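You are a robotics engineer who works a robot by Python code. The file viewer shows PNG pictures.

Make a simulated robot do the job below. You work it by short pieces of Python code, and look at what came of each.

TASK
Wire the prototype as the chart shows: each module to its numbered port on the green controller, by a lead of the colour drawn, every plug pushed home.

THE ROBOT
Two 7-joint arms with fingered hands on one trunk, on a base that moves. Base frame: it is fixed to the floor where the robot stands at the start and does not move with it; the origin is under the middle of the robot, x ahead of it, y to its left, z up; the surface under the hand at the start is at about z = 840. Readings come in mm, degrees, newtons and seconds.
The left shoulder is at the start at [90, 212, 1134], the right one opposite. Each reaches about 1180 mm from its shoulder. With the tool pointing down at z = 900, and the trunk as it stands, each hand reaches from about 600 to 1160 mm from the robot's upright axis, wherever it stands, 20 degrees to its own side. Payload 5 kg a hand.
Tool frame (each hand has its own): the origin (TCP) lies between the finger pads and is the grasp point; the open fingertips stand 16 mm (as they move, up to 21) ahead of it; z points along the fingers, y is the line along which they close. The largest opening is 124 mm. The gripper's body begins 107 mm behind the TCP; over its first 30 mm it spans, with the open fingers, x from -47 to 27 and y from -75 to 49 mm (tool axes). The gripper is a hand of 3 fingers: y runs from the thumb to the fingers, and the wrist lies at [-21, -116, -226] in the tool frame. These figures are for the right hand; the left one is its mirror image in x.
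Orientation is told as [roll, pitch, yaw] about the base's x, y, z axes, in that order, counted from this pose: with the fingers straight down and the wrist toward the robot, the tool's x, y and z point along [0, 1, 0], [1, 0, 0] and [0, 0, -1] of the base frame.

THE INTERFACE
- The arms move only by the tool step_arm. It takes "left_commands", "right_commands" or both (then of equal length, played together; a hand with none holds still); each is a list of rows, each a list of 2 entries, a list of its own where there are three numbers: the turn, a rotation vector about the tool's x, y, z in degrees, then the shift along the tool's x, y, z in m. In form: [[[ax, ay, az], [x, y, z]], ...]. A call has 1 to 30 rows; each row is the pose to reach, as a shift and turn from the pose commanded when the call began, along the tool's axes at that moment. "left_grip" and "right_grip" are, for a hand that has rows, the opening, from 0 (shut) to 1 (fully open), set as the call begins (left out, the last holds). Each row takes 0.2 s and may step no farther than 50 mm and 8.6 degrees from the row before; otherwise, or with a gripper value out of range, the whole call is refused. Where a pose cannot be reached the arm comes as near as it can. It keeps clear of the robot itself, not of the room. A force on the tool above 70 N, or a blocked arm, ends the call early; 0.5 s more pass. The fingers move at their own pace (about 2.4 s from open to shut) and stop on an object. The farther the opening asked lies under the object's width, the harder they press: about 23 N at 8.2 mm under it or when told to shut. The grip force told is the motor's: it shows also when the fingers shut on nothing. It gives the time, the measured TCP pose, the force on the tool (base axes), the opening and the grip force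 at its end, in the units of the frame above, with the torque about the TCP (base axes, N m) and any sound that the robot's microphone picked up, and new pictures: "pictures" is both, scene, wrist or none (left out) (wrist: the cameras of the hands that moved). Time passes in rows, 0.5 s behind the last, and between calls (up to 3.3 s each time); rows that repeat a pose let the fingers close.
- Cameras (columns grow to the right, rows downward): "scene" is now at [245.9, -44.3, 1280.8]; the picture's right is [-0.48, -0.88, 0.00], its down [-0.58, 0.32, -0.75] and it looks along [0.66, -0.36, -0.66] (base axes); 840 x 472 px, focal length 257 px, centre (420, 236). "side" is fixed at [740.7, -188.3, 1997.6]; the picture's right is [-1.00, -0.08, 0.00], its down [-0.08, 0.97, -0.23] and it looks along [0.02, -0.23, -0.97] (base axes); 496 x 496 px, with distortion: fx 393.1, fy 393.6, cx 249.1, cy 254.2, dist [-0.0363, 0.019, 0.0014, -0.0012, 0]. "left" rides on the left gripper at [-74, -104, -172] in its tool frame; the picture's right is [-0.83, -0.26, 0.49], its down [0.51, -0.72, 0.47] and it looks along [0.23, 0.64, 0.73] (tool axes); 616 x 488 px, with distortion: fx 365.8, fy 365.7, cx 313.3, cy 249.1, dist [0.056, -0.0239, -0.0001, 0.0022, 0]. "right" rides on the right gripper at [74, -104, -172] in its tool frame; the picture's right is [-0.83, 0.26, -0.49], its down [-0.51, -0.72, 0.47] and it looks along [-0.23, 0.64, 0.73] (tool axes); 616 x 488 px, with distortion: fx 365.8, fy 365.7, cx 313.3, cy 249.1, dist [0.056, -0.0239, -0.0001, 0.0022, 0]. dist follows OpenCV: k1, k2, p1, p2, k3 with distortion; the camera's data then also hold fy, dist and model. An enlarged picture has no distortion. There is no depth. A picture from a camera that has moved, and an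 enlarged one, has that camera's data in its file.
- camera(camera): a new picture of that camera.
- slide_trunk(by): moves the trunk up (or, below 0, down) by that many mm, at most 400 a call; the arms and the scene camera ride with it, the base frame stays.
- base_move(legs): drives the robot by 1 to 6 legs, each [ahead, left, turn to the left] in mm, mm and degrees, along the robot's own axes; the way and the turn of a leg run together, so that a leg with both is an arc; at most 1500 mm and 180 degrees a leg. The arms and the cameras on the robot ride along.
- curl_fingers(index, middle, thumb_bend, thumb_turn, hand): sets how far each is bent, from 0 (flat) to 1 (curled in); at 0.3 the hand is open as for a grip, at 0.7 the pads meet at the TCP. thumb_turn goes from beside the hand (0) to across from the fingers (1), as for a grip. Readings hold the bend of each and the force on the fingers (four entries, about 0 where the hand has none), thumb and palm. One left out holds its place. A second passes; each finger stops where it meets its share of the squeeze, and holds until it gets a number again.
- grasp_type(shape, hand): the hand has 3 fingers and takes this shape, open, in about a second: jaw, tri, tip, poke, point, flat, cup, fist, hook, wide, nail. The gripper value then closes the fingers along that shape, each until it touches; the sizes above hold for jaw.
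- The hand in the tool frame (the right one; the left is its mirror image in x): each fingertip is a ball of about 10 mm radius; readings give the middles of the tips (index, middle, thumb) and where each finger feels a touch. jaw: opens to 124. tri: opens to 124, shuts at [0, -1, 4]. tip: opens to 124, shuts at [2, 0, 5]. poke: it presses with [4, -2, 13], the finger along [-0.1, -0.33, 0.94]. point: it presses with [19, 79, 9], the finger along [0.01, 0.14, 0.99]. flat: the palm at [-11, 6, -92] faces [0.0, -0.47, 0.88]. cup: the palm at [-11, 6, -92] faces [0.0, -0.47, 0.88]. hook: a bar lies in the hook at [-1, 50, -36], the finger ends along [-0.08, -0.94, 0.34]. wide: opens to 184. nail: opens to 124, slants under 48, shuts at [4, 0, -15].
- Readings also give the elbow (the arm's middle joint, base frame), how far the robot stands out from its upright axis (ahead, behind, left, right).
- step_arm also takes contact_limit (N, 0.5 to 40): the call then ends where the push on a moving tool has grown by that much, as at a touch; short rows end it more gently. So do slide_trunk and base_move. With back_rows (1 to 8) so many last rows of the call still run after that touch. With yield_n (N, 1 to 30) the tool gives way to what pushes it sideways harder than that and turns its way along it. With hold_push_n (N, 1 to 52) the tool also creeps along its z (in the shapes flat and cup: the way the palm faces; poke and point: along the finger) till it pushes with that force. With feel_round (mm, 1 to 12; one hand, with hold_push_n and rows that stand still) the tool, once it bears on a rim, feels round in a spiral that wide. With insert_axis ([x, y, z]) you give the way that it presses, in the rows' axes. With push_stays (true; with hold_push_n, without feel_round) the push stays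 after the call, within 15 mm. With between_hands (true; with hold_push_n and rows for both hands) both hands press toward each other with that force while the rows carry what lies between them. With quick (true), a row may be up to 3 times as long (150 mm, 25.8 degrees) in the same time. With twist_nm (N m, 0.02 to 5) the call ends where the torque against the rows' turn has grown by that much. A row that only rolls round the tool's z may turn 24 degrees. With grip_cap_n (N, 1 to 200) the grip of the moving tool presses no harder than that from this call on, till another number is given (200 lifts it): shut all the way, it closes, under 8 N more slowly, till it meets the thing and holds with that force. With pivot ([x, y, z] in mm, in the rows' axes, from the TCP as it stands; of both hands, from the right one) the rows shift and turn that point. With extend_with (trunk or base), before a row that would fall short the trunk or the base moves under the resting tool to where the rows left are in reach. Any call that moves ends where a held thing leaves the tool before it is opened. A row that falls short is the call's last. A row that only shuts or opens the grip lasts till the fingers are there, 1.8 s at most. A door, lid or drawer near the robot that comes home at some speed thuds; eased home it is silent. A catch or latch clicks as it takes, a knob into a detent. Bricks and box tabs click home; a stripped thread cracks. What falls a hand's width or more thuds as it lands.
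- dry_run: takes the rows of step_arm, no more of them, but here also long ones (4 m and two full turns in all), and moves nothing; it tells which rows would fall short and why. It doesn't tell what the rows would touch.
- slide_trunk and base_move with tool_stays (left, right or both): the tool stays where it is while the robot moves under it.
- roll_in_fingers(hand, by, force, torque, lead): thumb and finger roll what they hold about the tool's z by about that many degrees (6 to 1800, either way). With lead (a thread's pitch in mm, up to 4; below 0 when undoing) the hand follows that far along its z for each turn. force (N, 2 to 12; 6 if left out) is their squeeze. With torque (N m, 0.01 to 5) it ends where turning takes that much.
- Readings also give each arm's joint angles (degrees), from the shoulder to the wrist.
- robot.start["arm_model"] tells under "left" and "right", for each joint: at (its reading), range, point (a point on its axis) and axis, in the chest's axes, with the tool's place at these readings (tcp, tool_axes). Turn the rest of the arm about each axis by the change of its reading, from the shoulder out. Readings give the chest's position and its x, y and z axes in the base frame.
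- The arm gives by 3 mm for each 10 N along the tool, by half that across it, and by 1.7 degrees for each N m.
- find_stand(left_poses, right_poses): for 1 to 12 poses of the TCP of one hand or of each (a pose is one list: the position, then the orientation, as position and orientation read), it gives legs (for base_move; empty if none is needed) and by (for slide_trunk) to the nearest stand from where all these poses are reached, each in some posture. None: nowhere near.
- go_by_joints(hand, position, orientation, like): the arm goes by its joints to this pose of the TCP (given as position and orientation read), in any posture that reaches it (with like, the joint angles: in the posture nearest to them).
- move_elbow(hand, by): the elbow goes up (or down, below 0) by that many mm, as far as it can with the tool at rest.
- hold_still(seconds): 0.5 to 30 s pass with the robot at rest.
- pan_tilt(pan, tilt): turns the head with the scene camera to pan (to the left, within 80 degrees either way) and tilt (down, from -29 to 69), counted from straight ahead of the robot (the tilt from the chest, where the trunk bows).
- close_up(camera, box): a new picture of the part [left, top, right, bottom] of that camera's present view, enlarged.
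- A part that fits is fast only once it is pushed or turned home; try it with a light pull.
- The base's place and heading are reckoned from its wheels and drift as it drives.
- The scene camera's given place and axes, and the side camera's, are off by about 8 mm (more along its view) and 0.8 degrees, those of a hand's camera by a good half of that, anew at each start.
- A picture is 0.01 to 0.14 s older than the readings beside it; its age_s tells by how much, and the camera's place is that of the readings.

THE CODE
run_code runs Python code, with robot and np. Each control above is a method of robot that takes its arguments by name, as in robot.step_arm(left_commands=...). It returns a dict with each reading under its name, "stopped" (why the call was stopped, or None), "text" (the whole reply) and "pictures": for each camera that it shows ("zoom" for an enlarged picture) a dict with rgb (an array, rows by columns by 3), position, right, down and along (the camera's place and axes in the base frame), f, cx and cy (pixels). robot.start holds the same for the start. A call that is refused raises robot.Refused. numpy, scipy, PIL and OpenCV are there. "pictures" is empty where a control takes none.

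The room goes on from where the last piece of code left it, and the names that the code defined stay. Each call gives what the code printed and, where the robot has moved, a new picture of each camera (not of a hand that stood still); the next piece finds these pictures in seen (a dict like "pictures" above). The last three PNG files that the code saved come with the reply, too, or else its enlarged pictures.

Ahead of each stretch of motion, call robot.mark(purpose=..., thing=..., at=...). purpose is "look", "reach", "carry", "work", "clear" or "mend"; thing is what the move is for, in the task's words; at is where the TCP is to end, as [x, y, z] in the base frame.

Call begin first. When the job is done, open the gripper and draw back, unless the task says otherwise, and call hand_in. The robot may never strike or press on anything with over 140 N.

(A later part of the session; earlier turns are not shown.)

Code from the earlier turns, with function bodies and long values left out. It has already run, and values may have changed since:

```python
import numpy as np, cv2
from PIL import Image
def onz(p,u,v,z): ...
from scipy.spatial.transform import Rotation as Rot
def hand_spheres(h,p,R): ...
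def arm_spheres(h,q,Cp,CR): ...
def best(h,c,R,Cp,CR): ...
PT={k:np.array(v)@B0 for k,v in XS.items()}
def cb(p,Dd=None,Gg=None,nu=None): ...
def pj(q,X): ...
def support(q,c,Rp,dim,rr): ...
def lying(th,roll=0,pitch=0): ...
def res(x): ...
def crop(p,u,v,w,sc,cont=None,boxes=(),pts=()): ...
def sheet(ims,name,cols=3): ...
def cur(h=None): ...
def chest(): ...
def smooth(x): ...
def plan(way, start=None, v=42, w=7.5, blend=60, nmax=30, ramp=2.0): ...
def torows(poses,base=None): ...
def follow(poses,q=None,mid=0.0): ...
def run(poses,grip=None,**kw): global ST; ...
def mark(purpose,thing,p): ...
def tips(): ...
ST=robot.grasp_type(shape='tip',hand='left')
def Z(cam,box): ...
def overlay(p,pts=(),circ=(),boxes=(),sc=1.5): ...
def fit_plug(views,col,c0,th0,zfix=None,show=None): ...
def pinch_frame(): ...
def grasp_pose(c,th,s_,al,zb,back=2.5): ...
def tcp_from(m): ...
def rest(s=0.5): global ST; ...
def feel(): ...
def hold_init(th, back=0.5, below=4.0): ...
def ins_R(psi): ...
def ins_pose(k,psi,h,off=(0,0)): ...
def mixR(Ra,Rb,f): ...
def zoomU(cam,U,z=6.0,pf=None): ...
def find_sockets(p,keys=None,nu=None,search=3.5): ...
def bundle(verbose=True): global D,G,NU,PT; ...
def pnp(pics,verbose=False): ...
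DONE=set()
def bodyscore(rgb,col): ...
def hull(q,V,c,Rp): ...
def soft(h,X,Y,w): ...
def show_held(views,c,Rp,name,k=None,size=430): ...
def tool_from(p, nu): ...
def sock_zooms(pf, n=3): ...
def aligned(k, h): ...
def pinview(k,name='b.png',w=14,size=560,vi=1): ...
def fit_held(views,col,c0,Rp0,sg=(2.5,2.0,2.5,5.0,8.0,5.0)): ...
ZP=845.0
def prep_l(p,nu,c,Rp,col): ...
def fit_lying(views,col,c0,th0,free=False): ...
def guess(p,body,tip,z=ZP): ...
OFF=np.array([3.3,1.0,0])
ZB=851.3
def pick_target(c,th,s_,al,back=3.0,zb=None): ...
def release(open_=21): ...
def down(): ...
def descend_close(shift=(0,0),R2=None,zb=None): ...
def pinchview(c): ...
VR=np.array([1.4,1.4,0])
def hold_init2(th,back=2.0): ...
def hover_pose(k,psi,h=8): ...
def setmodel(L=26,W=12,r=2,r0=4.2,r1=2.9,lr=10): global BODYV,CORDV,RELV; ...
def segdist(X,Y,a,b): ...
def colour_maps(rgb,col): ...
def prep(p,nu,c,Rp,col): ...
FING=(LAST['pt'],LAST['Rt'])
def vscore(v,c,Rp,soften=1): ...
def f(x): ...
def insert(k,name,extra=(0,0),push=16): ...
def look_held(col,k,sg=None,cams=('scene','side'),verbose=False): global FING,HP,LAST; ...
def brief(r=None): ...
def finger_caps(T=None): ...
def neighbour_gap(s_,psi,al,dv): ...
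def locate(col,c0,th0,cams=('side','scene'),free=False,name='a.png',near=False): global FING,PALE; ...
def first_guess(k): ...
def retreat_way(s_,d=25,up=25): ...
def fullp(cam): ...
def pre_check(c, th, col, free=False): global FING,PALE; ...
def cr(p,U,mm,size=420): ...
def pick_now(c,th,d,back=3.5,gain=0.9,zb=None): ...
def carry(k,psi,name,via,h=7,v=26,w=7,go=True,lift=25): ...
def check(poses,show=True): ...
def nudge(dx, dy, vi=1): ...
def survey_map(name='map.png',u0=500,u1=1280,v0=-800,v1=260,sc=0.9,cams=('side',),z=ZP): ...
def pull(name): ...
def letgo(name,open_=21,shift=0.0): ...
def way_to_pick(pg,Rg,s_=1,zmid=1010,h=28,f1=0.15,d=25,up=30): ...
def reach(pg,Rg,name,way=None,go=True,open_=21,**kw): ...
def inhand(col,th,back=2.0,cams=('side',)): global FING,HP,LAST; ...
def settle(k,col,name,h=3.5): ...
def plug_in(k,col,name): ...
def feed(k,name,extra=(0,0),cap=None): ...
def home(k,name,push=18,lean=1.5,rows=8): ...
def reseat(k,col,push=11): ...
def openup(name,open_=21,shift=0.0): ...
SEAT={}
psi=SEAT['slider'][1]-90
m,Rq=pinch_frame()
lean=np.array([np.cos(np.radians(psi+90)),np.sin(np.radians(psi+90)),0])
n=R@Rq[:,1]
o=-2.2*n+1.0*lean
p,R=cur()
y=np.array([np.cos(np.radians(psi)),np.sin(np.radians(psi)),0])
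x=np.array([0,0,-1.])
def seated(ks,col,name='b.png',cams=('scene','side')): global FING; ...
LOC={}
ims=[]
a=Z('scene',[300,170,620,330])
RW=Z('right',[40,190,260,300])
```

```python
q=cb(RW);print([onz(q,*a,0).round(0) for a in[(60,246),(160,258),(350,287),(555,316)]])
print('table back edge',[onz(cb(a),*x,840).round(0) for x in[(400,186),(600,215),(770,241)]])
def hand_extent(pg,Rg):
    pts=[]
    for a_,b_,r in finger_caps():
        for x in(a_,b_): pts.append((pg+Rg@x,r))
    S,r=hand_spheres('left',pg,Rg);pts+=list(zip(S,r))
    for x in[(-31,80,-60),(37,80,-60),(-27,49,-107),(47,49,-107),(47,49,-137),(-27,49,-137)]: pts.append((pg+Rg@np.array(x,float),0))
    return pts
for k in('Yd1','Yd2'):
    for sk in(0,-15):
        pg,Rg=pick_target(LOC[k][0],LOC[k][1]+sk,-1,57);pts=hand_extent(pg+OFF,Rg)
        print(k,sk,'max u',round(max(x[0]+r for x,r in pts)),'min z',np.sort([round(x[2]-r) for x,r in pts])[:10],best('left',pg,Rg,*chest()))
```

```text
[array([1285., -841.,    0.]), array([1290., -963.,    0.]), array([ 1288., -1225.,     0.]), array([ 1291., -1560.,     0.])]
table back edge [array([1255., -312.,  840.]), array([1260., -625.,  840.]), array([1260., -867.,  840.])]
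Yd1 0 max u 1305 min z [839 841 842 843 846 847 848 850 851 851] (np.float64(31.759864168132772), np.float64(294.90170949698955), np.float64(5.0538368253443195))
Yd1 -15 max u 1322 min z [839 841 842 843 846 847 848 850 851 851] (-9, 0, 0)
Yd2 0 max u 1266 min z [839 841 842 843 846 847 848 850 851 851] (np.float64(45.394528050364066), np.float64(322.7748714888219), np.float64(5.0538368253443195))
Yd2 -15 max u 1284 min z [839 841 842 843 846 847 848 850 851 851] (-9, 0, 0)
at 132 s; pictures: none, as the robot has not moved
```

```python
def openup(name,open_=21,shift=0.0):
    p,R=cur();mark('clear',name,p+[0,0,40]);F=max(0,ST['left_wrist_force'][2]);d=min(6.5,0.36*F);o=shift*R[:,1]
    run([(p+[0,0,d*0.6]+o*0.5,R)]+[(p+[0,0,d]+o,R)]*3,grip=open_/124)
def pick_target(c,th,s_,al,back=3.0,zb=None,roll=1.2,side=0.0):
    pg,Rg=grasp_pose(c,th,s_,al,zb or ZB,back);m,Rq=pinch_frame();g=pg+Rg@m
    n=Rg@Rq[:,1];ax=np.cross(n,[0,0,-1.]);Rg=Rot.from_rotvec(np.radians(roll)*ax).as_matrix()@Rg
    return g-Rg@m-OFF+side*lying(th)[:,1],Rg
cP,thP=LOC['Yd2'];pg,Rg=pick_target(cP,thP,-1,57,back=3.5)
openup('the plug in the slider',21)
p,R=cur()
way=[retreat_way(1,25,25),(np.array([1040,-105,975.]),mixR(R,Rg,0.35)),(pg+[-12,12,85],mixR(R,Rg,0.95)),(pg+[0,0,50],Rg),(pg+[0,0,28],Rg)]
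if reach(pg,Rg,'third yellow lead, first plug',way=way):
    cP,thP,dP=pre_check(cP,thP,'Y');feel()
```

```text
t 133.0 stop:  | tcp [955.5 -91.4 895.1] F [ 0.1 -0.2 -0.7] w 22.2 gf 0.1 | q [10, 46, 20, 86, 87, -83, -27] elbow [ 527.  115. 1036.]
14 rows; model ok True margin 29 arm clr(chart,table,wall) [315.  32. 126.] hand clr [461.  18.  42.] end q [ 38.  35.  11.  52.  85. -68.  -7.] elbow [ 668.  -25. 1034.]
dry: every row is in reach
t 136.4 stop:  | tcp [1168.3 -198.7  881.4] F [ 1.4 -1.  -0.4] w 17.7 gf 0.1 | q [38, 35, 11, 53, 84, -68, -7] elbow [ 664.  -26. 1030.]
plug moved [ 3.8 -1.2 -0. ] 11.2 | pinch from plug centre (along, across, up) [ -3.5 -20.6  21.3] | view shift [ 0.2 15.3 13.1] | by reading [-4.  -5.  35.4]
tips [[-1.6, 20.1, 5.8], [12.3, -4.2, -57.3], [-0.3, -19.9, 4.4]] z [np.float64(878.2), np.float64(880.6)] forces [0.0, 0.1, 0.0, 0.0, 0.1, 0.0] touch None
at 136 s; pictures: scene, left, side, a.png
```

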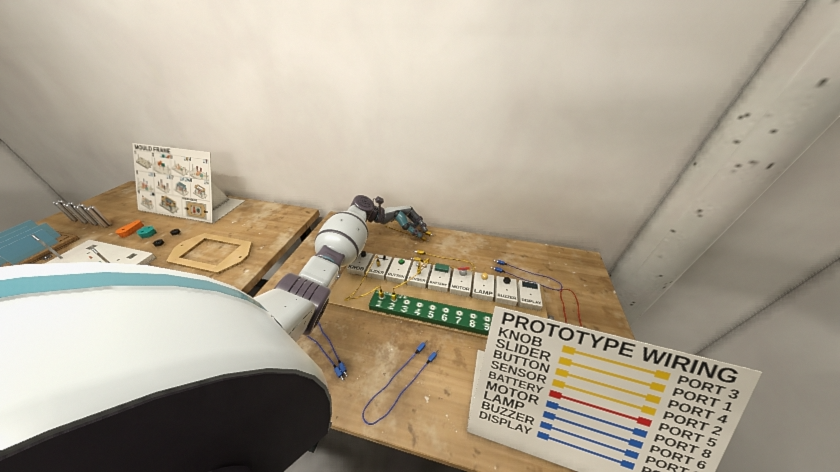

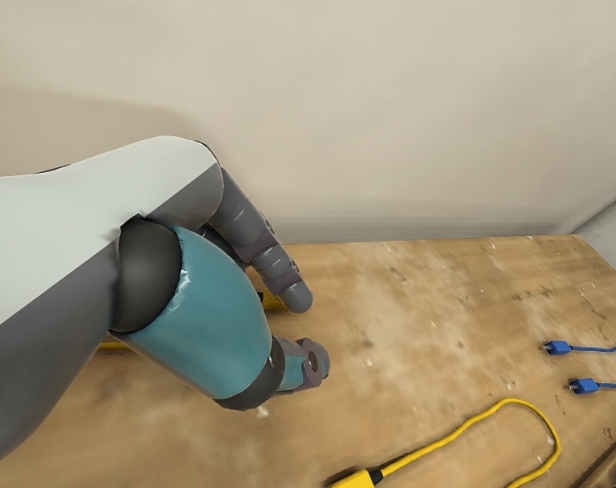

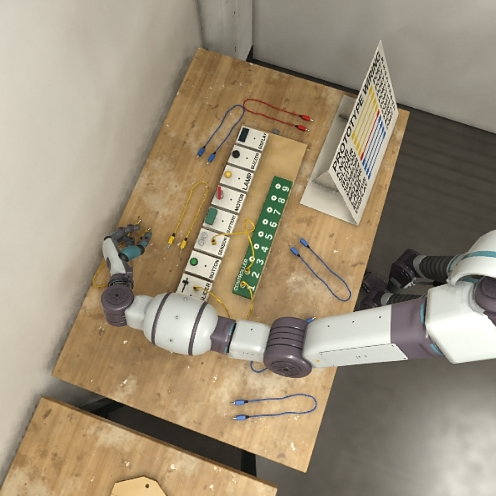

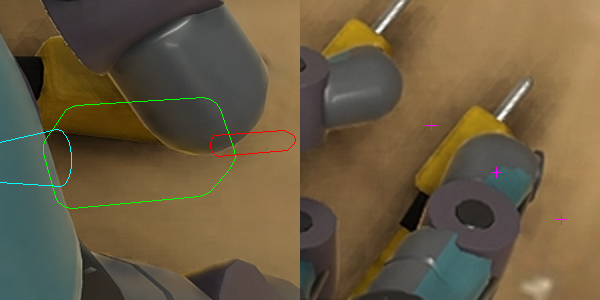

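```python
cP,thP=LOC['Yd2']
def obstacles():
    o=[(PT[k]+[0,0,z],8) for k in DONE for z in(10,22,32)]
    o+=[(PT[k]+[38,0,h-10],13) for k,h in(('knob',14),('slider',12),('button',8),('sensor',11),('battery',16),('motor',28),('lamp',20),('buzzer',10))]
    return np.array([a for a,b in o]),np.array([b for a,b in o])
def arm_gap(q,dz=0):
    S,r,P=arm_spheres('left',q,*chest());O,ro=obstacles()
    S=np.r_[S,[P[3]+(P[5]-P[3])*f for f in(.7,.9)]];r=np.r_[r,68,66]
    d=np.linalg.norm(S[:,None]+[0,0,dz]-O[None],axis=2)-r[:,None]-ro[None];i,j=np.unravel_index(d.argmin(),d.shape);return round(d.min()),S[i].round(0),O[j].round(0)
q=np.radians(ST['left_joint angles']);print(arm_gap(q),arm_gap(q,-28))
def tipsview(c,th,cams=('side','scene'),name='a.png'):
    p,R=cur();T=tips();ims=[]
    for cam in cams:
        b=zoomU(cam,c+[0,0,12]);im=overlay(b,[],[(p+OFF+R@T[0],9),(p+OFF+R@T[2],10)],[(c,lying(th))],sc=3);u,v=pj(cb(b),c+[0,0,15])[0][0]*3
        ims.append(im.crop((int(u-250),int(v-250),int(u+250),int(v+250))))
    sheet(ims,name,2)
    m,_=pinch_frame();d=lying(th).T@(p+OFF+R@m-c);print('by reading (along, across, up)',d.round(1));return d
dP=tipsview(cP,thP)
```

```text
(40, array([1017.,   11., 1001.]), array([995., -23., 881.])) (14, array([1017.,   11., 1001.]), array([995., -23., 881.]))
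by reading (along, across, up) [-2.9 -1.7 35.4]
at 136 s; pictures: a.png
```

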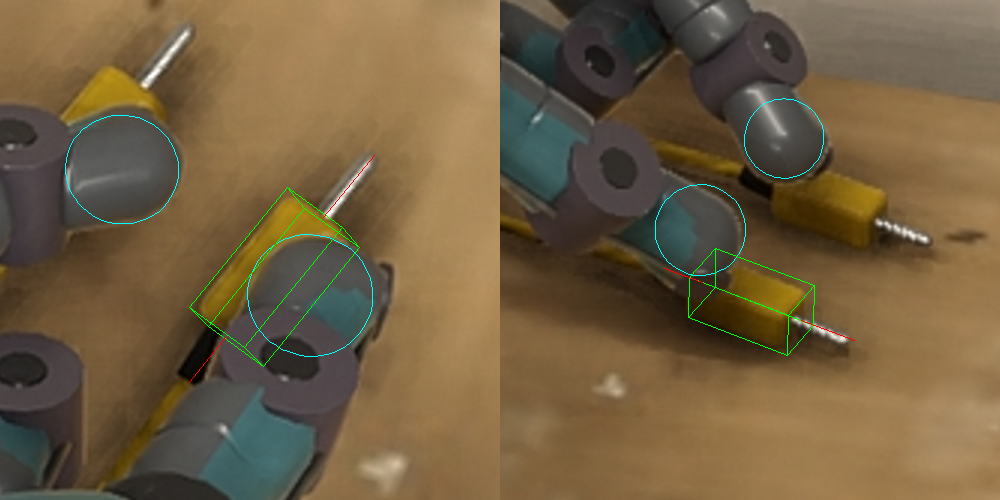

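```python
ok=pick_now(cP,thP,dP+[0.5,0,0],back=3.5);print(arm_gap(np.radians(ST['left_joint angles'])))
```

```text
t 138.6 stop: stopped in row 8 (left hand): the force on the tool changed by as much as w | tcp [1171.9 -197.   853.9] F [ 0.1 -0.3 -0.9] w 22.4 gf 0.2 | q [40, 34, 11, 48, 84, -68, -11] elbow [ 672.  -36. 1034.]
tips [[-1.2, 20.9, 5.2], [12.3, -4.2, -57.3], [-0.3, -19.9, 4.4]] z [np.float64(850.6), np.float64(853.1)] forces [0.0, 0.0, 0.1, 0.1, 0.0, 0.0] touch None
t 140.6 stop:  | tcp [1170.7 -197.7  854.9] F [ 0.4 -0.6  3.2] w 5.5 gf 22.2 | q [40, 34, 11, 48, 84, -68, -11] elbow [ 672.  -36. 1034.]
tips [[-3.9, 13.3, 4.1], [11.9, -4.3, -69.7], [-0.3, -12.1, 3.2]] z [np.float64(855.0), np.float64(854.2)] forces [22.5, 0.0, 0.1, 0.1, 24.7, 0.0] touch [[-2.3, 7.6, 5.0], None, [0.3, -5.1, 5.2]]
held True
(21, array([1019.,    9.,  982.]), array([995., -23., 881.]))
at 141 s; pictures: scene, left, side, a.png
```

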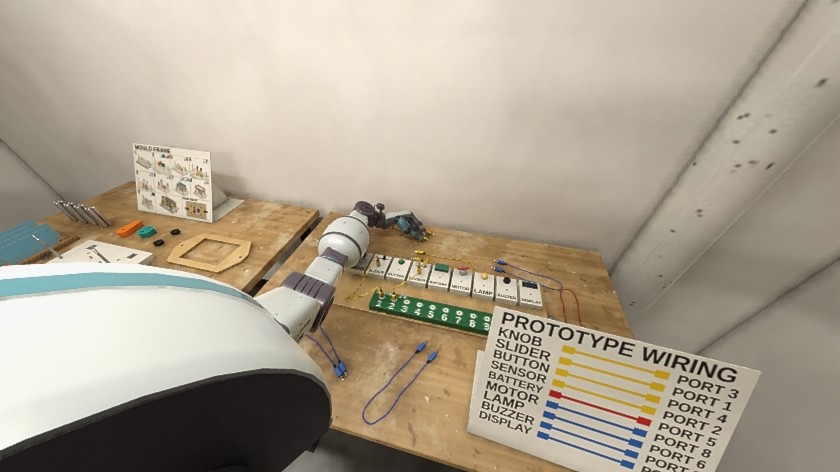

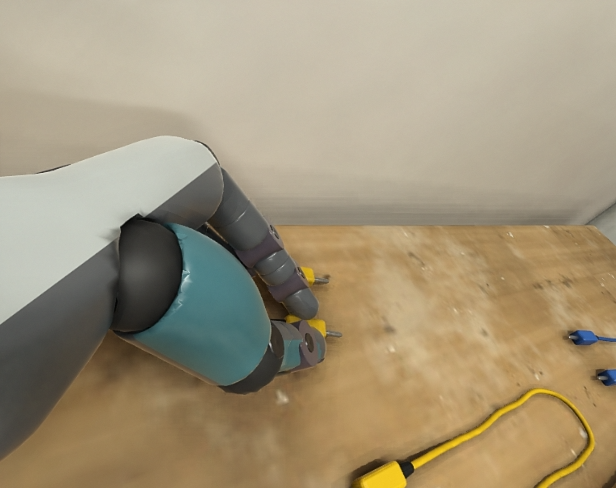

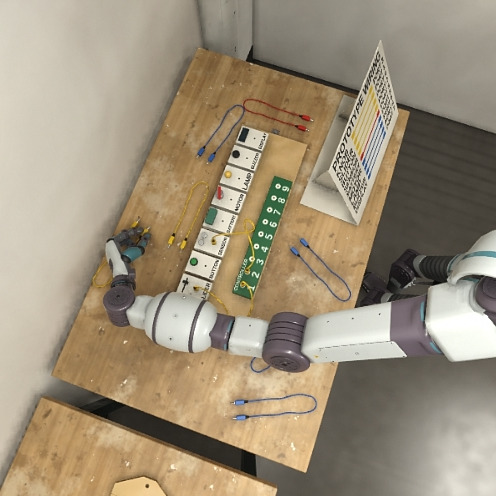

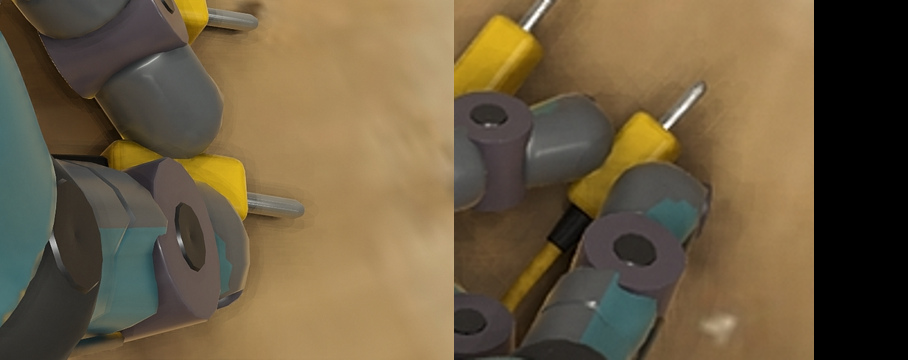

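```python
def quality():
    p,R=cur();T=tips();tc=ST.get('left_touch')
    if not tc or tc[0] is None or tc[2] is None: print('no two touches',tc);return None
    n=T[0]-T[2];n/=np.linalg.norm(n);dn=R.T@np.array([0,0,-1.]);dn-=n*(dn@n);dn/=np.linalg.norm(dn)
    e=[float((np.array(tc[i])-T[i])@dn) for i in(0,2)];print('touches below the pinch line',np.round(e,1),'pinch height',round((p+R@((T[0]+T[2])/2))[2],1));return e
quality()
p,R=cur();mark('mend','third yellow lead, first plug (pinch lower)',p-[0,0,3])
run([(p,R)]*3,grip=16.5/124);feel()
run([(p,R)]*4,hold_push_n=4,insert_axis=down());feel()
```

```text
touches below the pinch line [1.3 2.3] pinch height 854.6
t 142.5 stop:  | tcp [1170.5 -198.8  853.1] F [-0.1 -0.1  0.4] w 16.8 gf 0.1 | q [40, 34, 11, 48, 84, -68, -11] elbow [ 673.  -34. 1034.]
tips [[-4.2, 17.3, 5.1], [12.2, -2.5, -70.9], [0.1, -18.4, 3.0]] z [np.float64(852.6), np.float64(852.6)] forces [0.0, 0.0, 0.0, 0.0, 1.2, 0.1] touch [None, None, [7.7, -21.0, 15.5]]
t 143.8 stop:  | tcp [1172.8 -195.7  852.8] F [-0.8 -0.1  2.5] w 16.0 gf 0.0 | q [40, 34, 11, 47, 84, -68, -11] elbow [ 671.  -36. 1035.]
tips [[-4.2, 17.3, 5.1], [12.2, -2.5, -70.9], [-1.0, -18.1, 3.1]] z [np.float64(852.3), np.float64(853.2)] forces [0.0, 0.0, 0.0, 0.1, 2.8, 0.0] touch [None, None, [7.0, -19.3, 14.2]]
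at 144 s; pictures: scene, left, side
```

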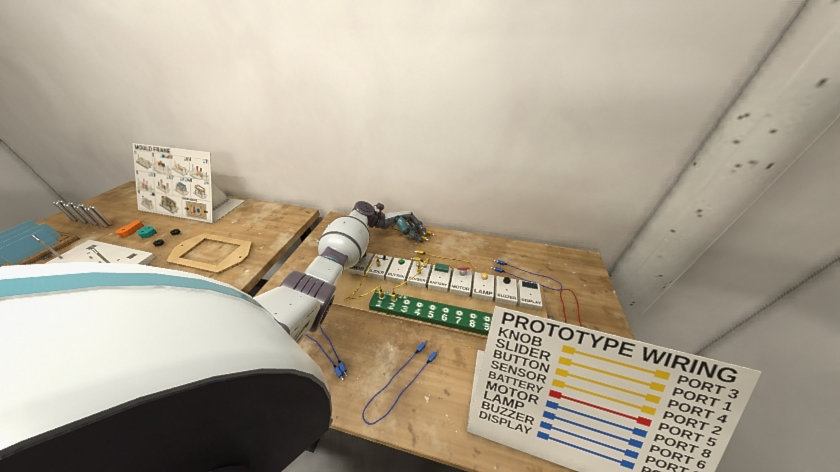

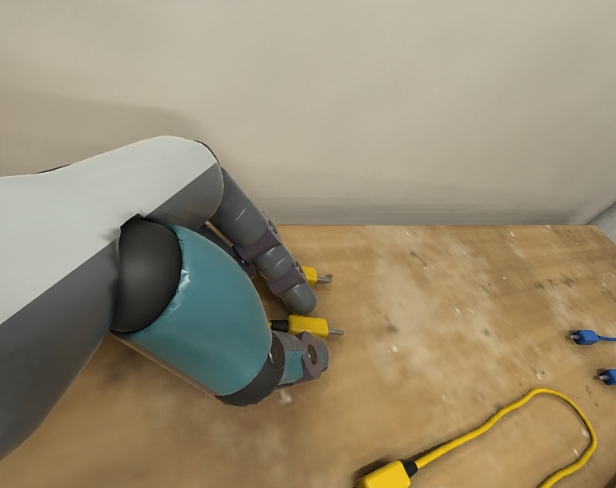

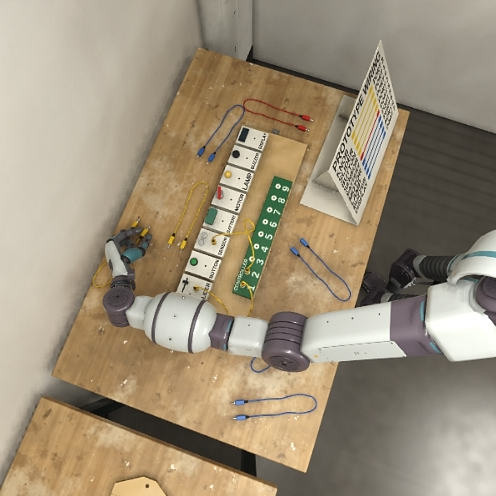

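```python
def roll_index(deg):
    p,R=cur();T=tips();g=p+R@T[2];n=R@(T[0]-T[2]);ax=np.cross(n,[0,0,-1.]);ax/=np.linalg.norm(ax);dR=Rot.from_rotvec(np.radians(deg)*ax).as_matrix()
    return g+dR@(p-g),dR@R
p2,R2=roll_index(3.2);p,R=cur()
run([((p+p2)/2,mixR(R,R2,.5))]+[(p2,R2)]*3,hold_push_n=4,insert_axis=down());feel()
p,R=cur();run([(p,R)]*4,grip=0.0,hold_push_n=3,insert_axis=down());feel();quality()
inhand('Y',thP,back=3)
```

```text
t 144.8 stop:  | tcp [1172.6 -196.   852.8] F [ 0.4 -0.9  5.7] w 15.3 gf 0.1 | q [40, 35, 10, 47, 83, -69, -8] elbow [ 678.  -34. 1041.]
tips [[-4.2, 17.3, 5.1], [12.2, -2.5, -70.9], [0.4, -16.8, 3.3]] z [np.float64(851.5), np.float64(852.6)] forces [2.6, 0.0, 0.1, 0.0, 2.1, 0.0] touch [[3.2, 19.1, 16.2], None, [8.2, -19.6, 15.6]]
t 146.4 stop: stopped in row 4 (left hand): the held thing left the tool; the commanded p | tcp [1173.3 -197.   859.5] F [ 2.2 -1.9  7.3] w 0.0 gf 18.6 | q [40, 35, 10, 47, 83, -69, -8] elbow [ 681.  -35. 1040.]
    stopped in row 4 (left hand): the held thing left the tool; the commanded pose is now the measured one
tips [[-4.0, 1.5, 3.8], [12.0, -4.0, -57.4], [7.2, -1.2, 1.4]] z [np.float64(860.6), np.float64(852.9)] forces [0.0, 0.0, 0.0, 0.0, 0.1, 0.0] touch None
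no two touches None
change [-1.1 -5.4 -4.  -0.5 29.3 -1.5] centre [1180.  -199.2  850. ] index [-5.4  9.1  3.8] thumb [-5.1 -2.6  3.8] roll 36.2 pitch -43.8
at 146 s; pictures: scene, left, side, a.png
```

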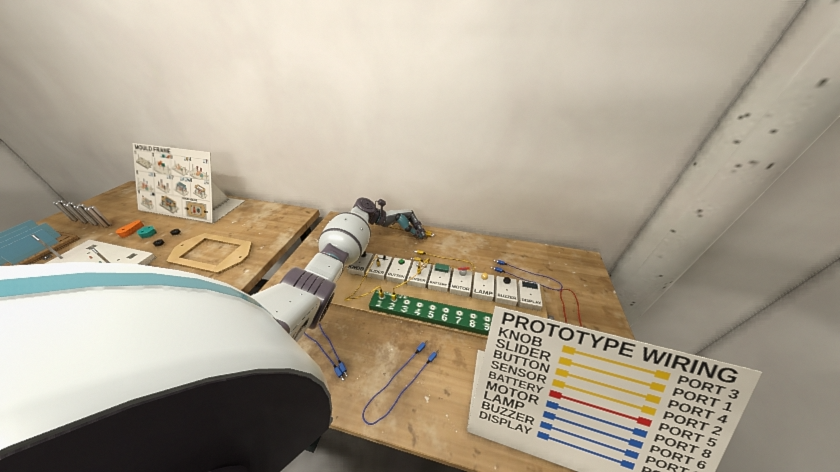

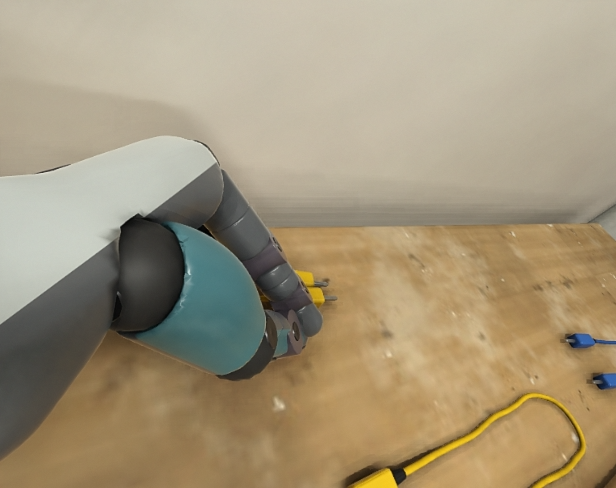

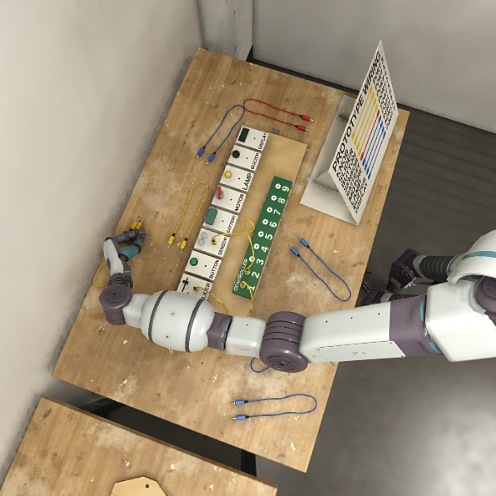

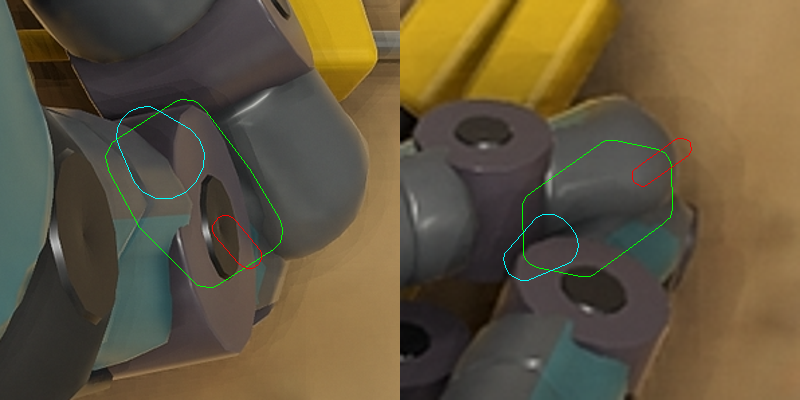

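```python
p,R=cur();mark('mend','third yellow lead (plug slipped from the pinch)',p+[-8,10,40])
run(plan([(p+[0,0,15],R),(p+[-8,10,42],R)],v=14,blend=12),grip=21/124);feel()
a=zoomU('side',[1200,-210,845]);b=zoomU('scene',[1200,-210,845]);c_=zoomU('left',[1200,-210,845],z=3)
sheet([cr(a,[1200,-210,845],55,450),cr(b,[1200,-210,845],55,450),cr(c_,[1200,-210,845],50,450)],'a.png')
```

```text
t 148.1 stop:  | tcp [1163.4 -185.8  898.7] F [ 0.1 -0.1  0.2] w 21.1 gf 0.0 | q [38, 37, 11, 55, 83, -70, -2] elbow [ 662.  -11. 1041.]
tips [[-1.3, 20.2, 4.7], [11.9, -5.5, -56.4], [-0.2, -21.2, 3.7]] z [np.float64(894.9), np.float64(899.3)] forces [0.0, 0.0, 0.0, 0.0, 0.1, 0.1] touch None
at 148 s; pictures: scene, left, side, a.png
```

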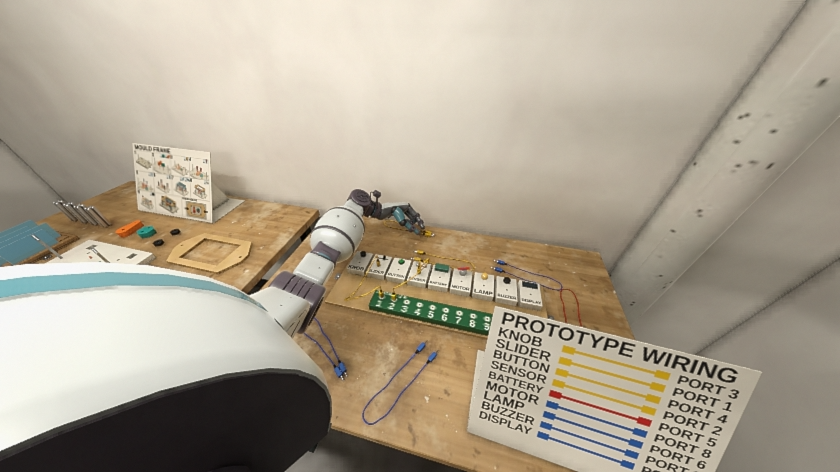

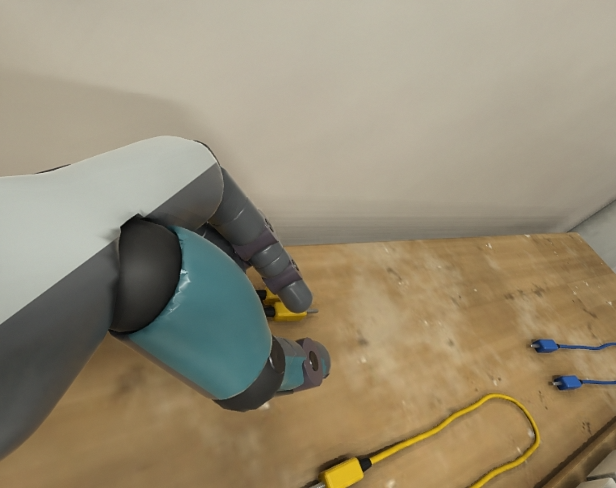

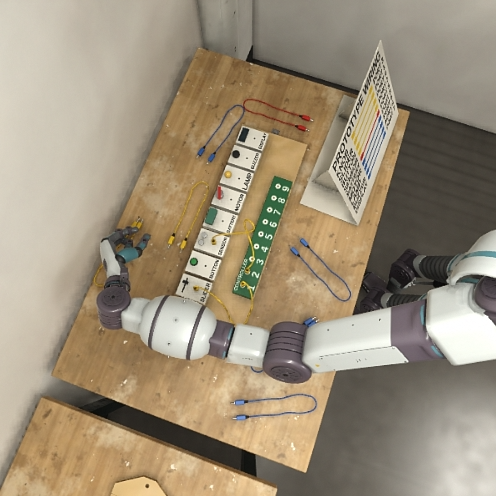

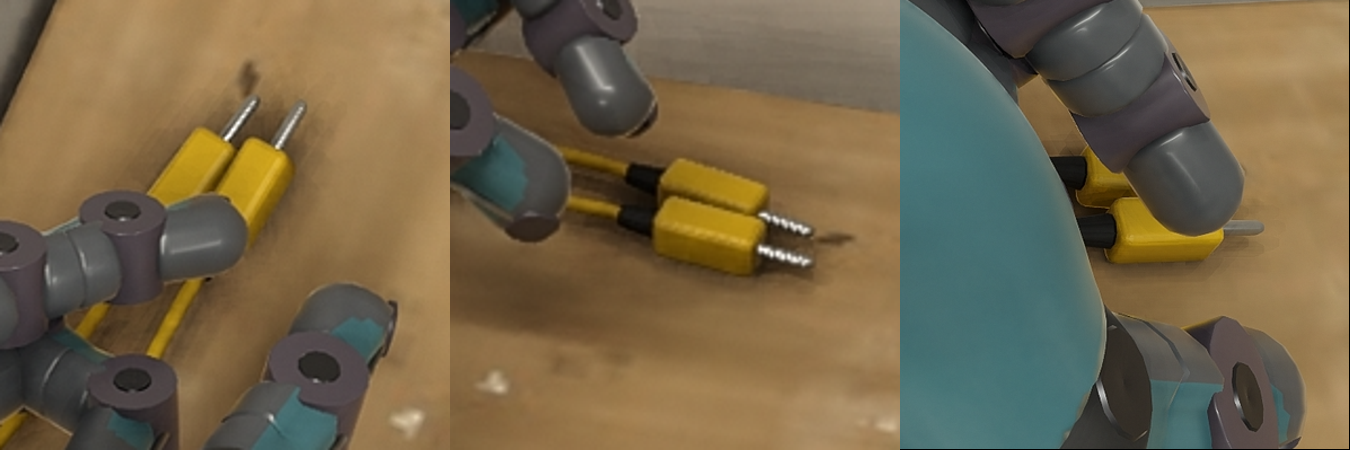

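```python
def uncr(p,U,mm,size,x,y):
    q=cb(p);P,z=pj(q,U);w=int(mm*q['f']/z[0]);u,v=P[0];sc=size/2/w
    return q,x/sc-0.5+int(u-w),y/sc-0.5+int(v-w)
U=np.array([1200,-210,845.])
for nm,s_,c2,l_ in[('tip Yd1',(257,97),(812-450,231),None),('tip Yd2',(303,101),(813-450,262),(1263-900,227)),('relief end Yd1',None,(628-450,173),None),('relief end Yd2',None,(619-450,215),None)]:
    print(nm,[onz(*uncr(p_,U,mm,450,*x),845.5).round(1) for p_,mm,x in((a,55,s_),(b,55,c2),(c_,50,l_)) if x])
```

```text
tip Yd1 [array([1206.1, -243. ,  845.5]), array([1206. , -241.7,  845.5])]
tip Yd2 [array([1195. , -245.8,  845.5]), array([1194.7, -244.3,  845.5]), array([1193.8, -244.6,  845.5])]
relief end Yd1 [array([1216.8, -193.5,  845.5])]
relief end Yd2 [array([1200.6, -195.1,  845.5])]
at 148 s; pictures: none, as the robot has not moved
```

```python
cP=np.array([1197.8,-218.4,ZP]);thP=-96.9;Lm=lying(thP)
_,Rg=pick_target(cP,thP,-1,57,roll=2.0)
gi=cP+Lm@[-3.5,1.5,0];gi[2]=870
pt_=gi-OFF-Rg@tips()[0];print('max u',max(x[0]+r for x,r in hand_extent(pt_+OFF,Rg)))
mark('mend','third yellow lead (slide the plug off its twin)',pt_)
ps=plan([(pt_+[0,0,14],Rg),(pt_,Rg)],v=12,w=4,blend=14);check(ps);run(ps);feel()
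tipsview(cP,thP);p,R=cur();print('index from plug',Lm.T@(p+OFF+R@tips()[0]-cP))
```

```text
max u 1265.8176158075066
6 rows; model ok True margin 45 arm clr(chart,table,wall) [318.  22. 130.] hand clr [498.  24.  43.] end q [ 33.  33.  12.  60.  79. -60.   4.] elbow [ 637.  -27. 1007.]
dry: every row is in reach
t 149.8 stop:  | tcp [1178.5 -212.9  873.4] F [-0.6  0.5 -0.4] w 21.1 gf 0.0 | q [34, 33, 12, 60, 79, -60, 4] elbow [ 640.  -29. 1009.]
tips [[-1.3, 20.2, 4.7], [11.9, -5.5, -56.4], [-0.2, -21.2, 3.7]] z [np.float64(870.3), np.float64(873.2)] forces [0.0, 0.0, 0.1, 0.1, 0.0, 0.1] touch None
by reading (along, across, up) [ -0.3 -17.4  27.5]
index from plug [-1.35  3.67 25.34]
at 150 s; pictures: scene, left, side, a.png
```

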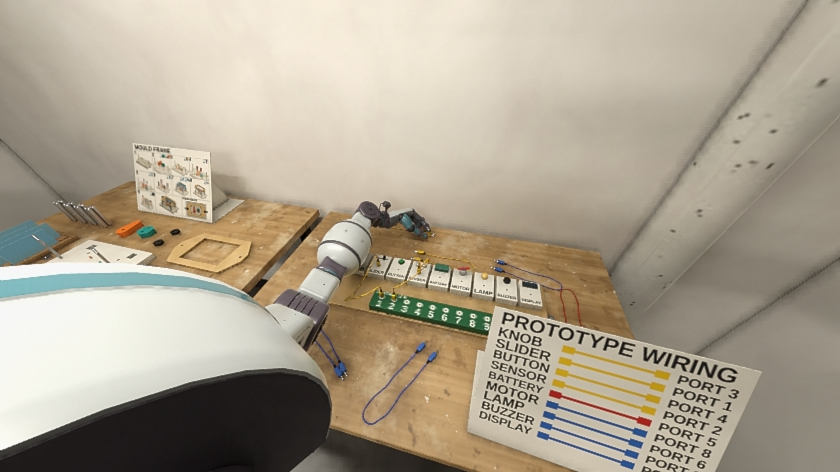

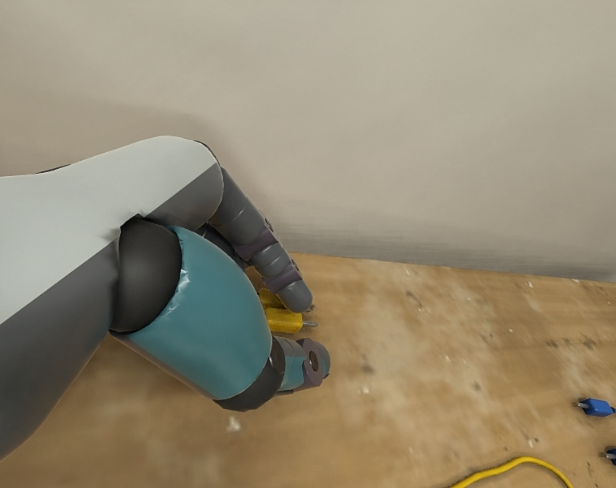

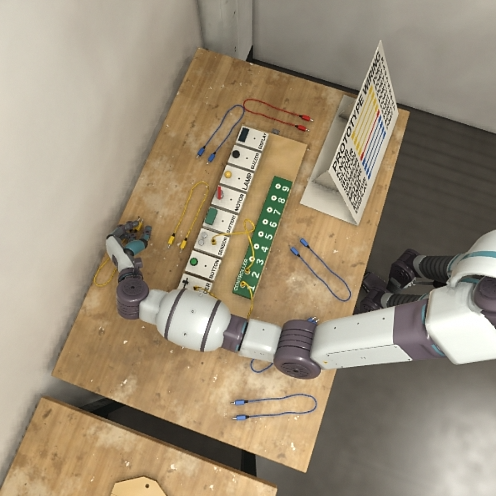

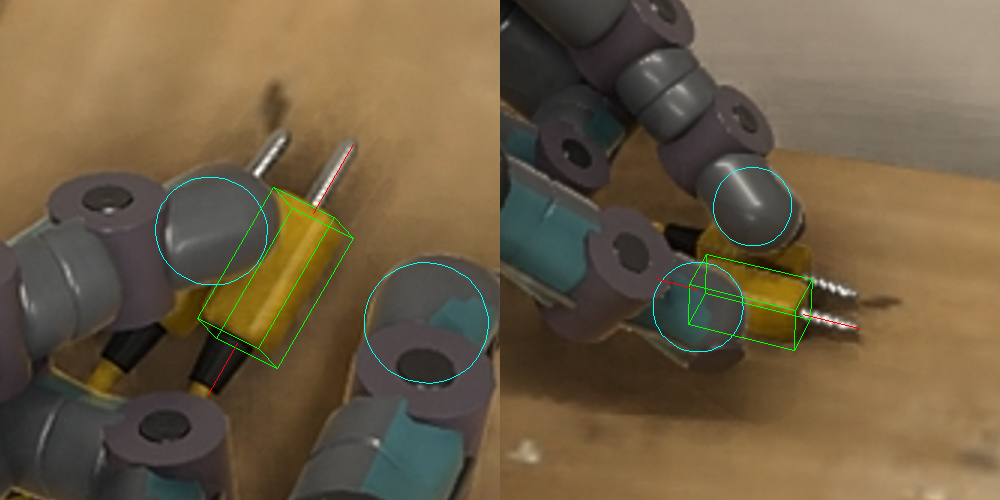

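```python
p,R=cur();o=Lm@[-4.5,-1.5,0]
ps=[(p+o*0.6+[0,0,-1],R),(p+o+[0,0,-2.5],R)]+[(p+o+[0,0,-z],R) for z in np.arange(3.7,15,1.1)]
run(ps,contact_limit=2.5);feel()
p,R=cur();d=Lm@[8,-33,0];mark('mend','third yellow lead (slide the plug off its twin)',p+d)
run([(p,R)]*2+[(p+d*smooth(i/9),R) for i in range(1,10)],hold_push_n=3,insert_axis=down());feel()
a=zoomU('side',[1185,-215,845]);b=zoomU('scene',[1185,-215,845]);c_=zoomU('left',[1185,-215,845],z=3);U=np.array([1185,-215,845.])
sheet([cr(a,U,55,400),cr(b,U,55,400),cr(c_,U,50,400)],'a.png')
```

```text
t 152.1 stop: stopped in row 9 (left hand): the force on the tool changed by as much as w | tcp [1176.7 -207.1  866.5] F [ 0.9 -0.2 -0.2] w 21.2 gf 0.0 | q [33, 33, 13, 59, 80, -60, 2] elbow [ 638.  -26. 1009.]
tips [[-1.3, 20.2, 4.7], [11.9, -5.5, -56.4], [-0.2, -21.2, 3.7]] z [np.float64(863.4), np.float64(866.3)] forces [0.7, 0.0, 0.1, 0.0, 0.0, 0.1] touch [[4.4, 20.6, 15.1], None, None]
t 154.8 stop:  | tcp [1143.4 -211.9  861.3] F [-0.  -0.3  0.2] w 20.3 gf 0.0 | q [28, 32, 14, 67, 79, -59, 5] elbow [605. -19. 988.]
tips [[-2.1, 21.1, 5.2], [11.9, -5.5, -56.4], [-0.2, -21.2, 3.7]] z [np.float64(858.6), np.float64(861.1)] forces [0.0, 0.0, 0.0, 0.0, 0.1, 0.0] touch None
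at 155 s; pictures: scene, left, side, a.png
```

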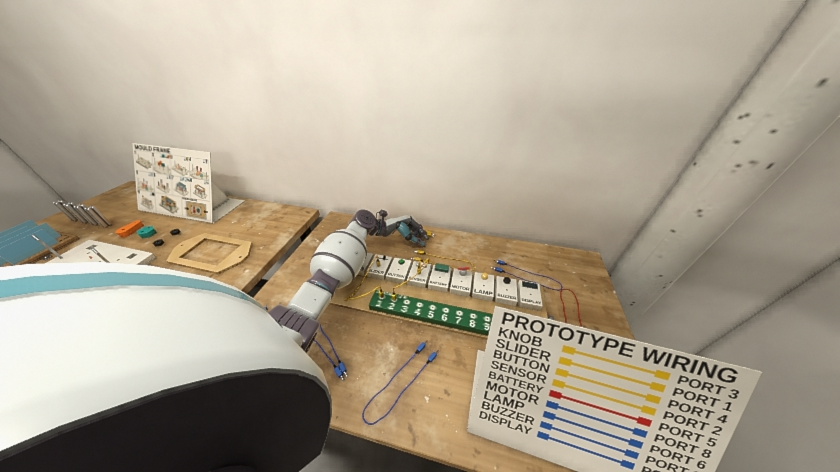

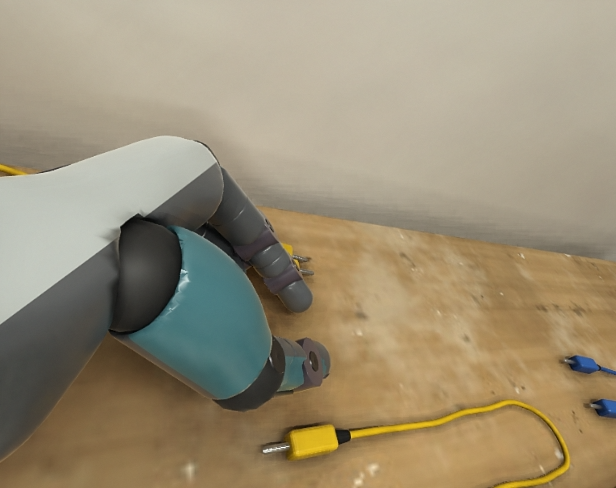

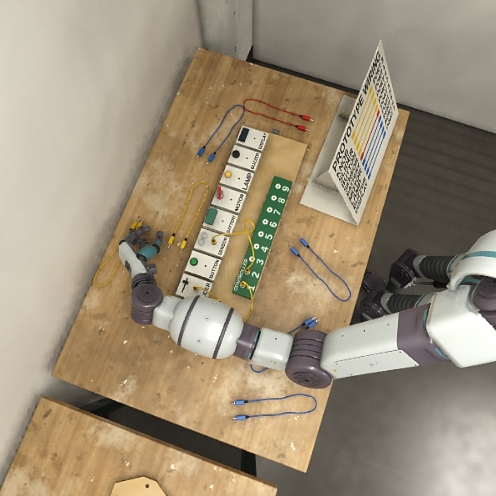

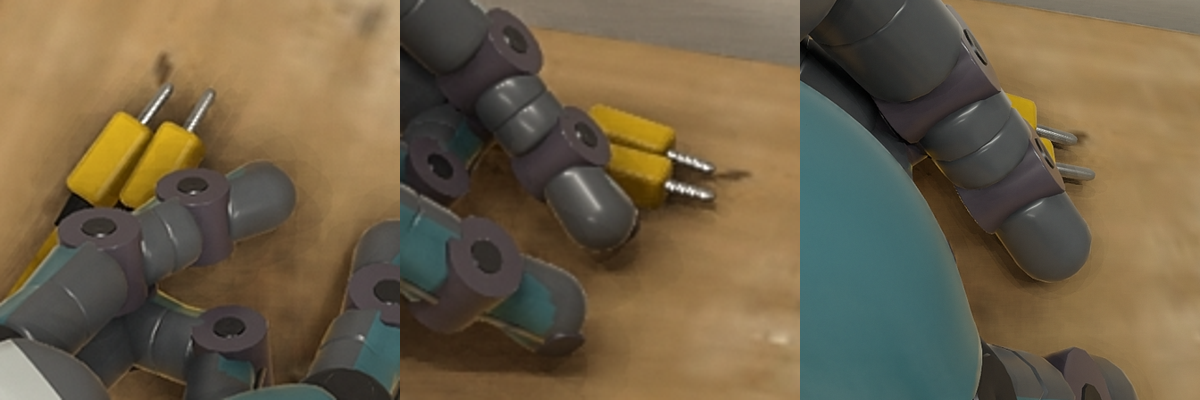

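```python
for nm,s_,c2 in[('tip Yd1',(171,86),(714-400,169)),('tip Yd2',(213,90),(713-400,197))]:
    print(nm,[onz(*uncr(p_,U,mm,400,*x),845.5).round(1) for p_,mm,x in((a,55,s_),(b,55,c2))])
_,Rg=pick_target(cP,-92,-1,55,roll=3.0)
gi=np.array([1210.5,-177.5,866]);pt_=gi-OFF-Rg@tips()[0];print('max u',max(x[0]+r for x,r in hand_extent(pt_+OFF,Rg)))
p,R=cur();mark('mend','third yellow lead (draw the plug off its twin)',pt_)
ps=plan([(p+[0,3,16],R),(pt_+[-6,-4,14],Rg),(pt_,Rg)],v=14,w=4,blend=16);check(ps);run(ps);feel()
U=np.array([1208,-180,850.]);p,R=cur();ims=[]
for cam in('side','scene'):
    z_=zoomU(cam,U);g=p+OFF+R@tips()[0];im=overlay(z_,[np.r_[g[:2],843]],[(g,9)],sc=3);u,v=pj(cb(z_),U)[0][0]*3;ims.append(im.crop((int(u-280),int(v-280),int(u+280),int(v+280))))
sheet(ims,'a.png',2);print(g)
```

```text
tip Yd1 [array([1206. , -242.8,  845.5]), array([1205.7, -242. ,  845.5])]
tip Yd2 [array([1194.7, -245.6,  845.5]), array([1193.9, -244.1,  845.5])]
max u 1273.3815807947271
8 rows; model ok True margin 55 arm clr(chart,table,wall) [328.  11. 159.] hand clr [476.  16.  37.] end q [ 32.  34.  13.  61.  76. -57.   7.] elbow [ 632.  -13. 1010.]
dry: every row is in reach
t 156.7 stop:  | tcp [1184.7 -173.   867.7] F [ 0.2 -0.4  0.2] w 20.3 gf 0.0 | q [32, 34, 13, 61, 76, -57, 7] elbow [ 633.  -17. 1012.]
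tips [[-2.1, 21.1, 5.2], [11.9, -5.5, -56.4], [-0.2, -21.2, 3.7]] z [np.float64(864.3), np.float64(867.8)] forces [0.0, 0.0, 0.0, 0.0, 0.0, 0.1] touch None
[1209.06 -176.62  864.33]
at 157 s; pictures: scene, left, side, a.png
```

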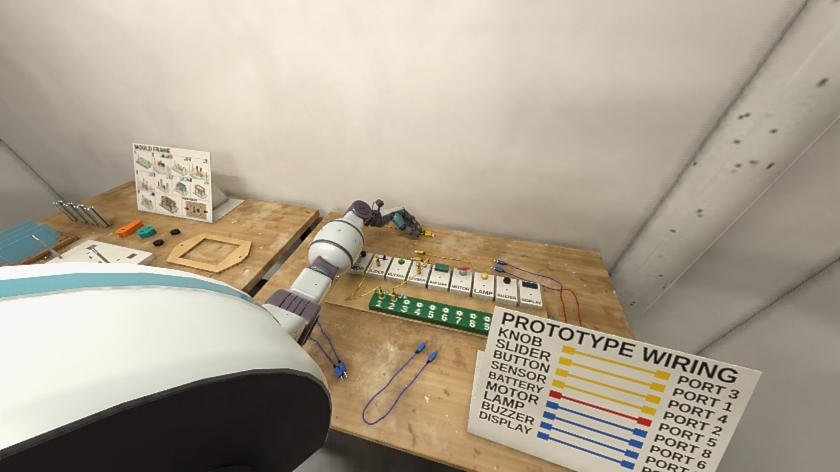

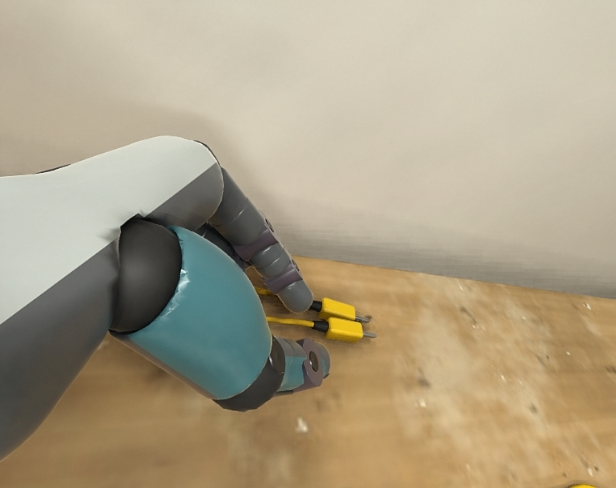

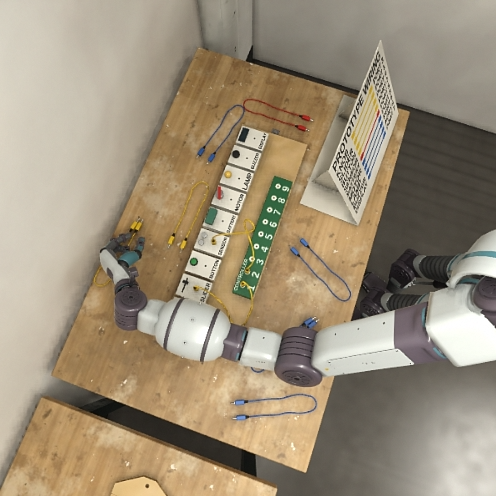

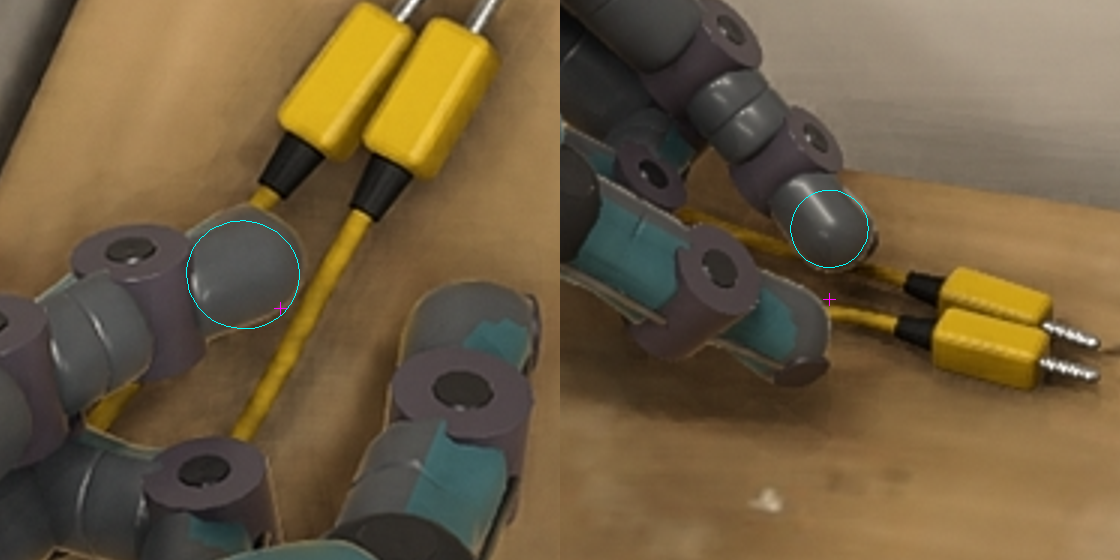

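```python
p,R=cur();o=np.array([3.5,0,0])
ps=[(p+o*0.6+[0,0,-1.5],R),(p+o+[0,0,-4],R),(p+o+[0,0,-7],R)]+[(p+o+[0,0,-z],R) for z in np.arange(9,19,1.2)]
run(ps,contact_limit=3);feel()
p,R=cur();d=np.array([-40,-4,0.]);mark('mend','third yellow lead (draw the plug off its twin)',p+d)
run([(p,R)]+[(p+d*smooth(i/9),R) for i in range(1,10)],hold_push_n=1.5,insert_axis=down());feel()
U=np.array([1185,-205,845.]);a=zoomU('side',U);b=zoomU('scene',U);c_=zoomU('left',U,z=2.5)
sheet([cr(a,U,60,400),cr(b,U,60,400),cr(c_,U,55,400)],'a.png')
```

```text
t 159.3 stop: stopped in row 11 (left hand): the force on the tool changed by as much as  | tcp [1189.4 -174.1  855.2] F [ 0.2 -0.4  1.6] w 20.2 gf 0.2 | q [33, 34, 13, 58, 77, -57, 5] elbow [ 639.  -21. 1010.]
tips [[-1.2, 20.3, 5.6], [11.9, -5.5, -56.4], [-0.2, -21.2, 3.7]] z [np.float64(850.9), np.float64(855.3)] forces [1.1, 0.1, 0.0, 0.0, 0.1, 0.0] touch [[5.2, 20.6, 16.8], None, None]
t 161.8 stop:  | tcp [1150.3 -177.5  855.5] F [ 0.  -0.4  1.4] w 22.9 gf 0.1 | q [26, 34, 15, 68, 76, -56, 10] elbow [595.  -6. 991.]
tips [[-1.2, 20.3, 5.6], [11.9, -5.5, -56.4], [-0.2, -21.2, 3.7]] z [np.float64(851.2), np.float64(855.6)] forces [1.2, 0.0, 0.1, 0.0, 0.0, 0.0] touch [[5.2, 20.9, 14.4], None, None]
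at 162 s; pictures: scene, left, side, a.png
```

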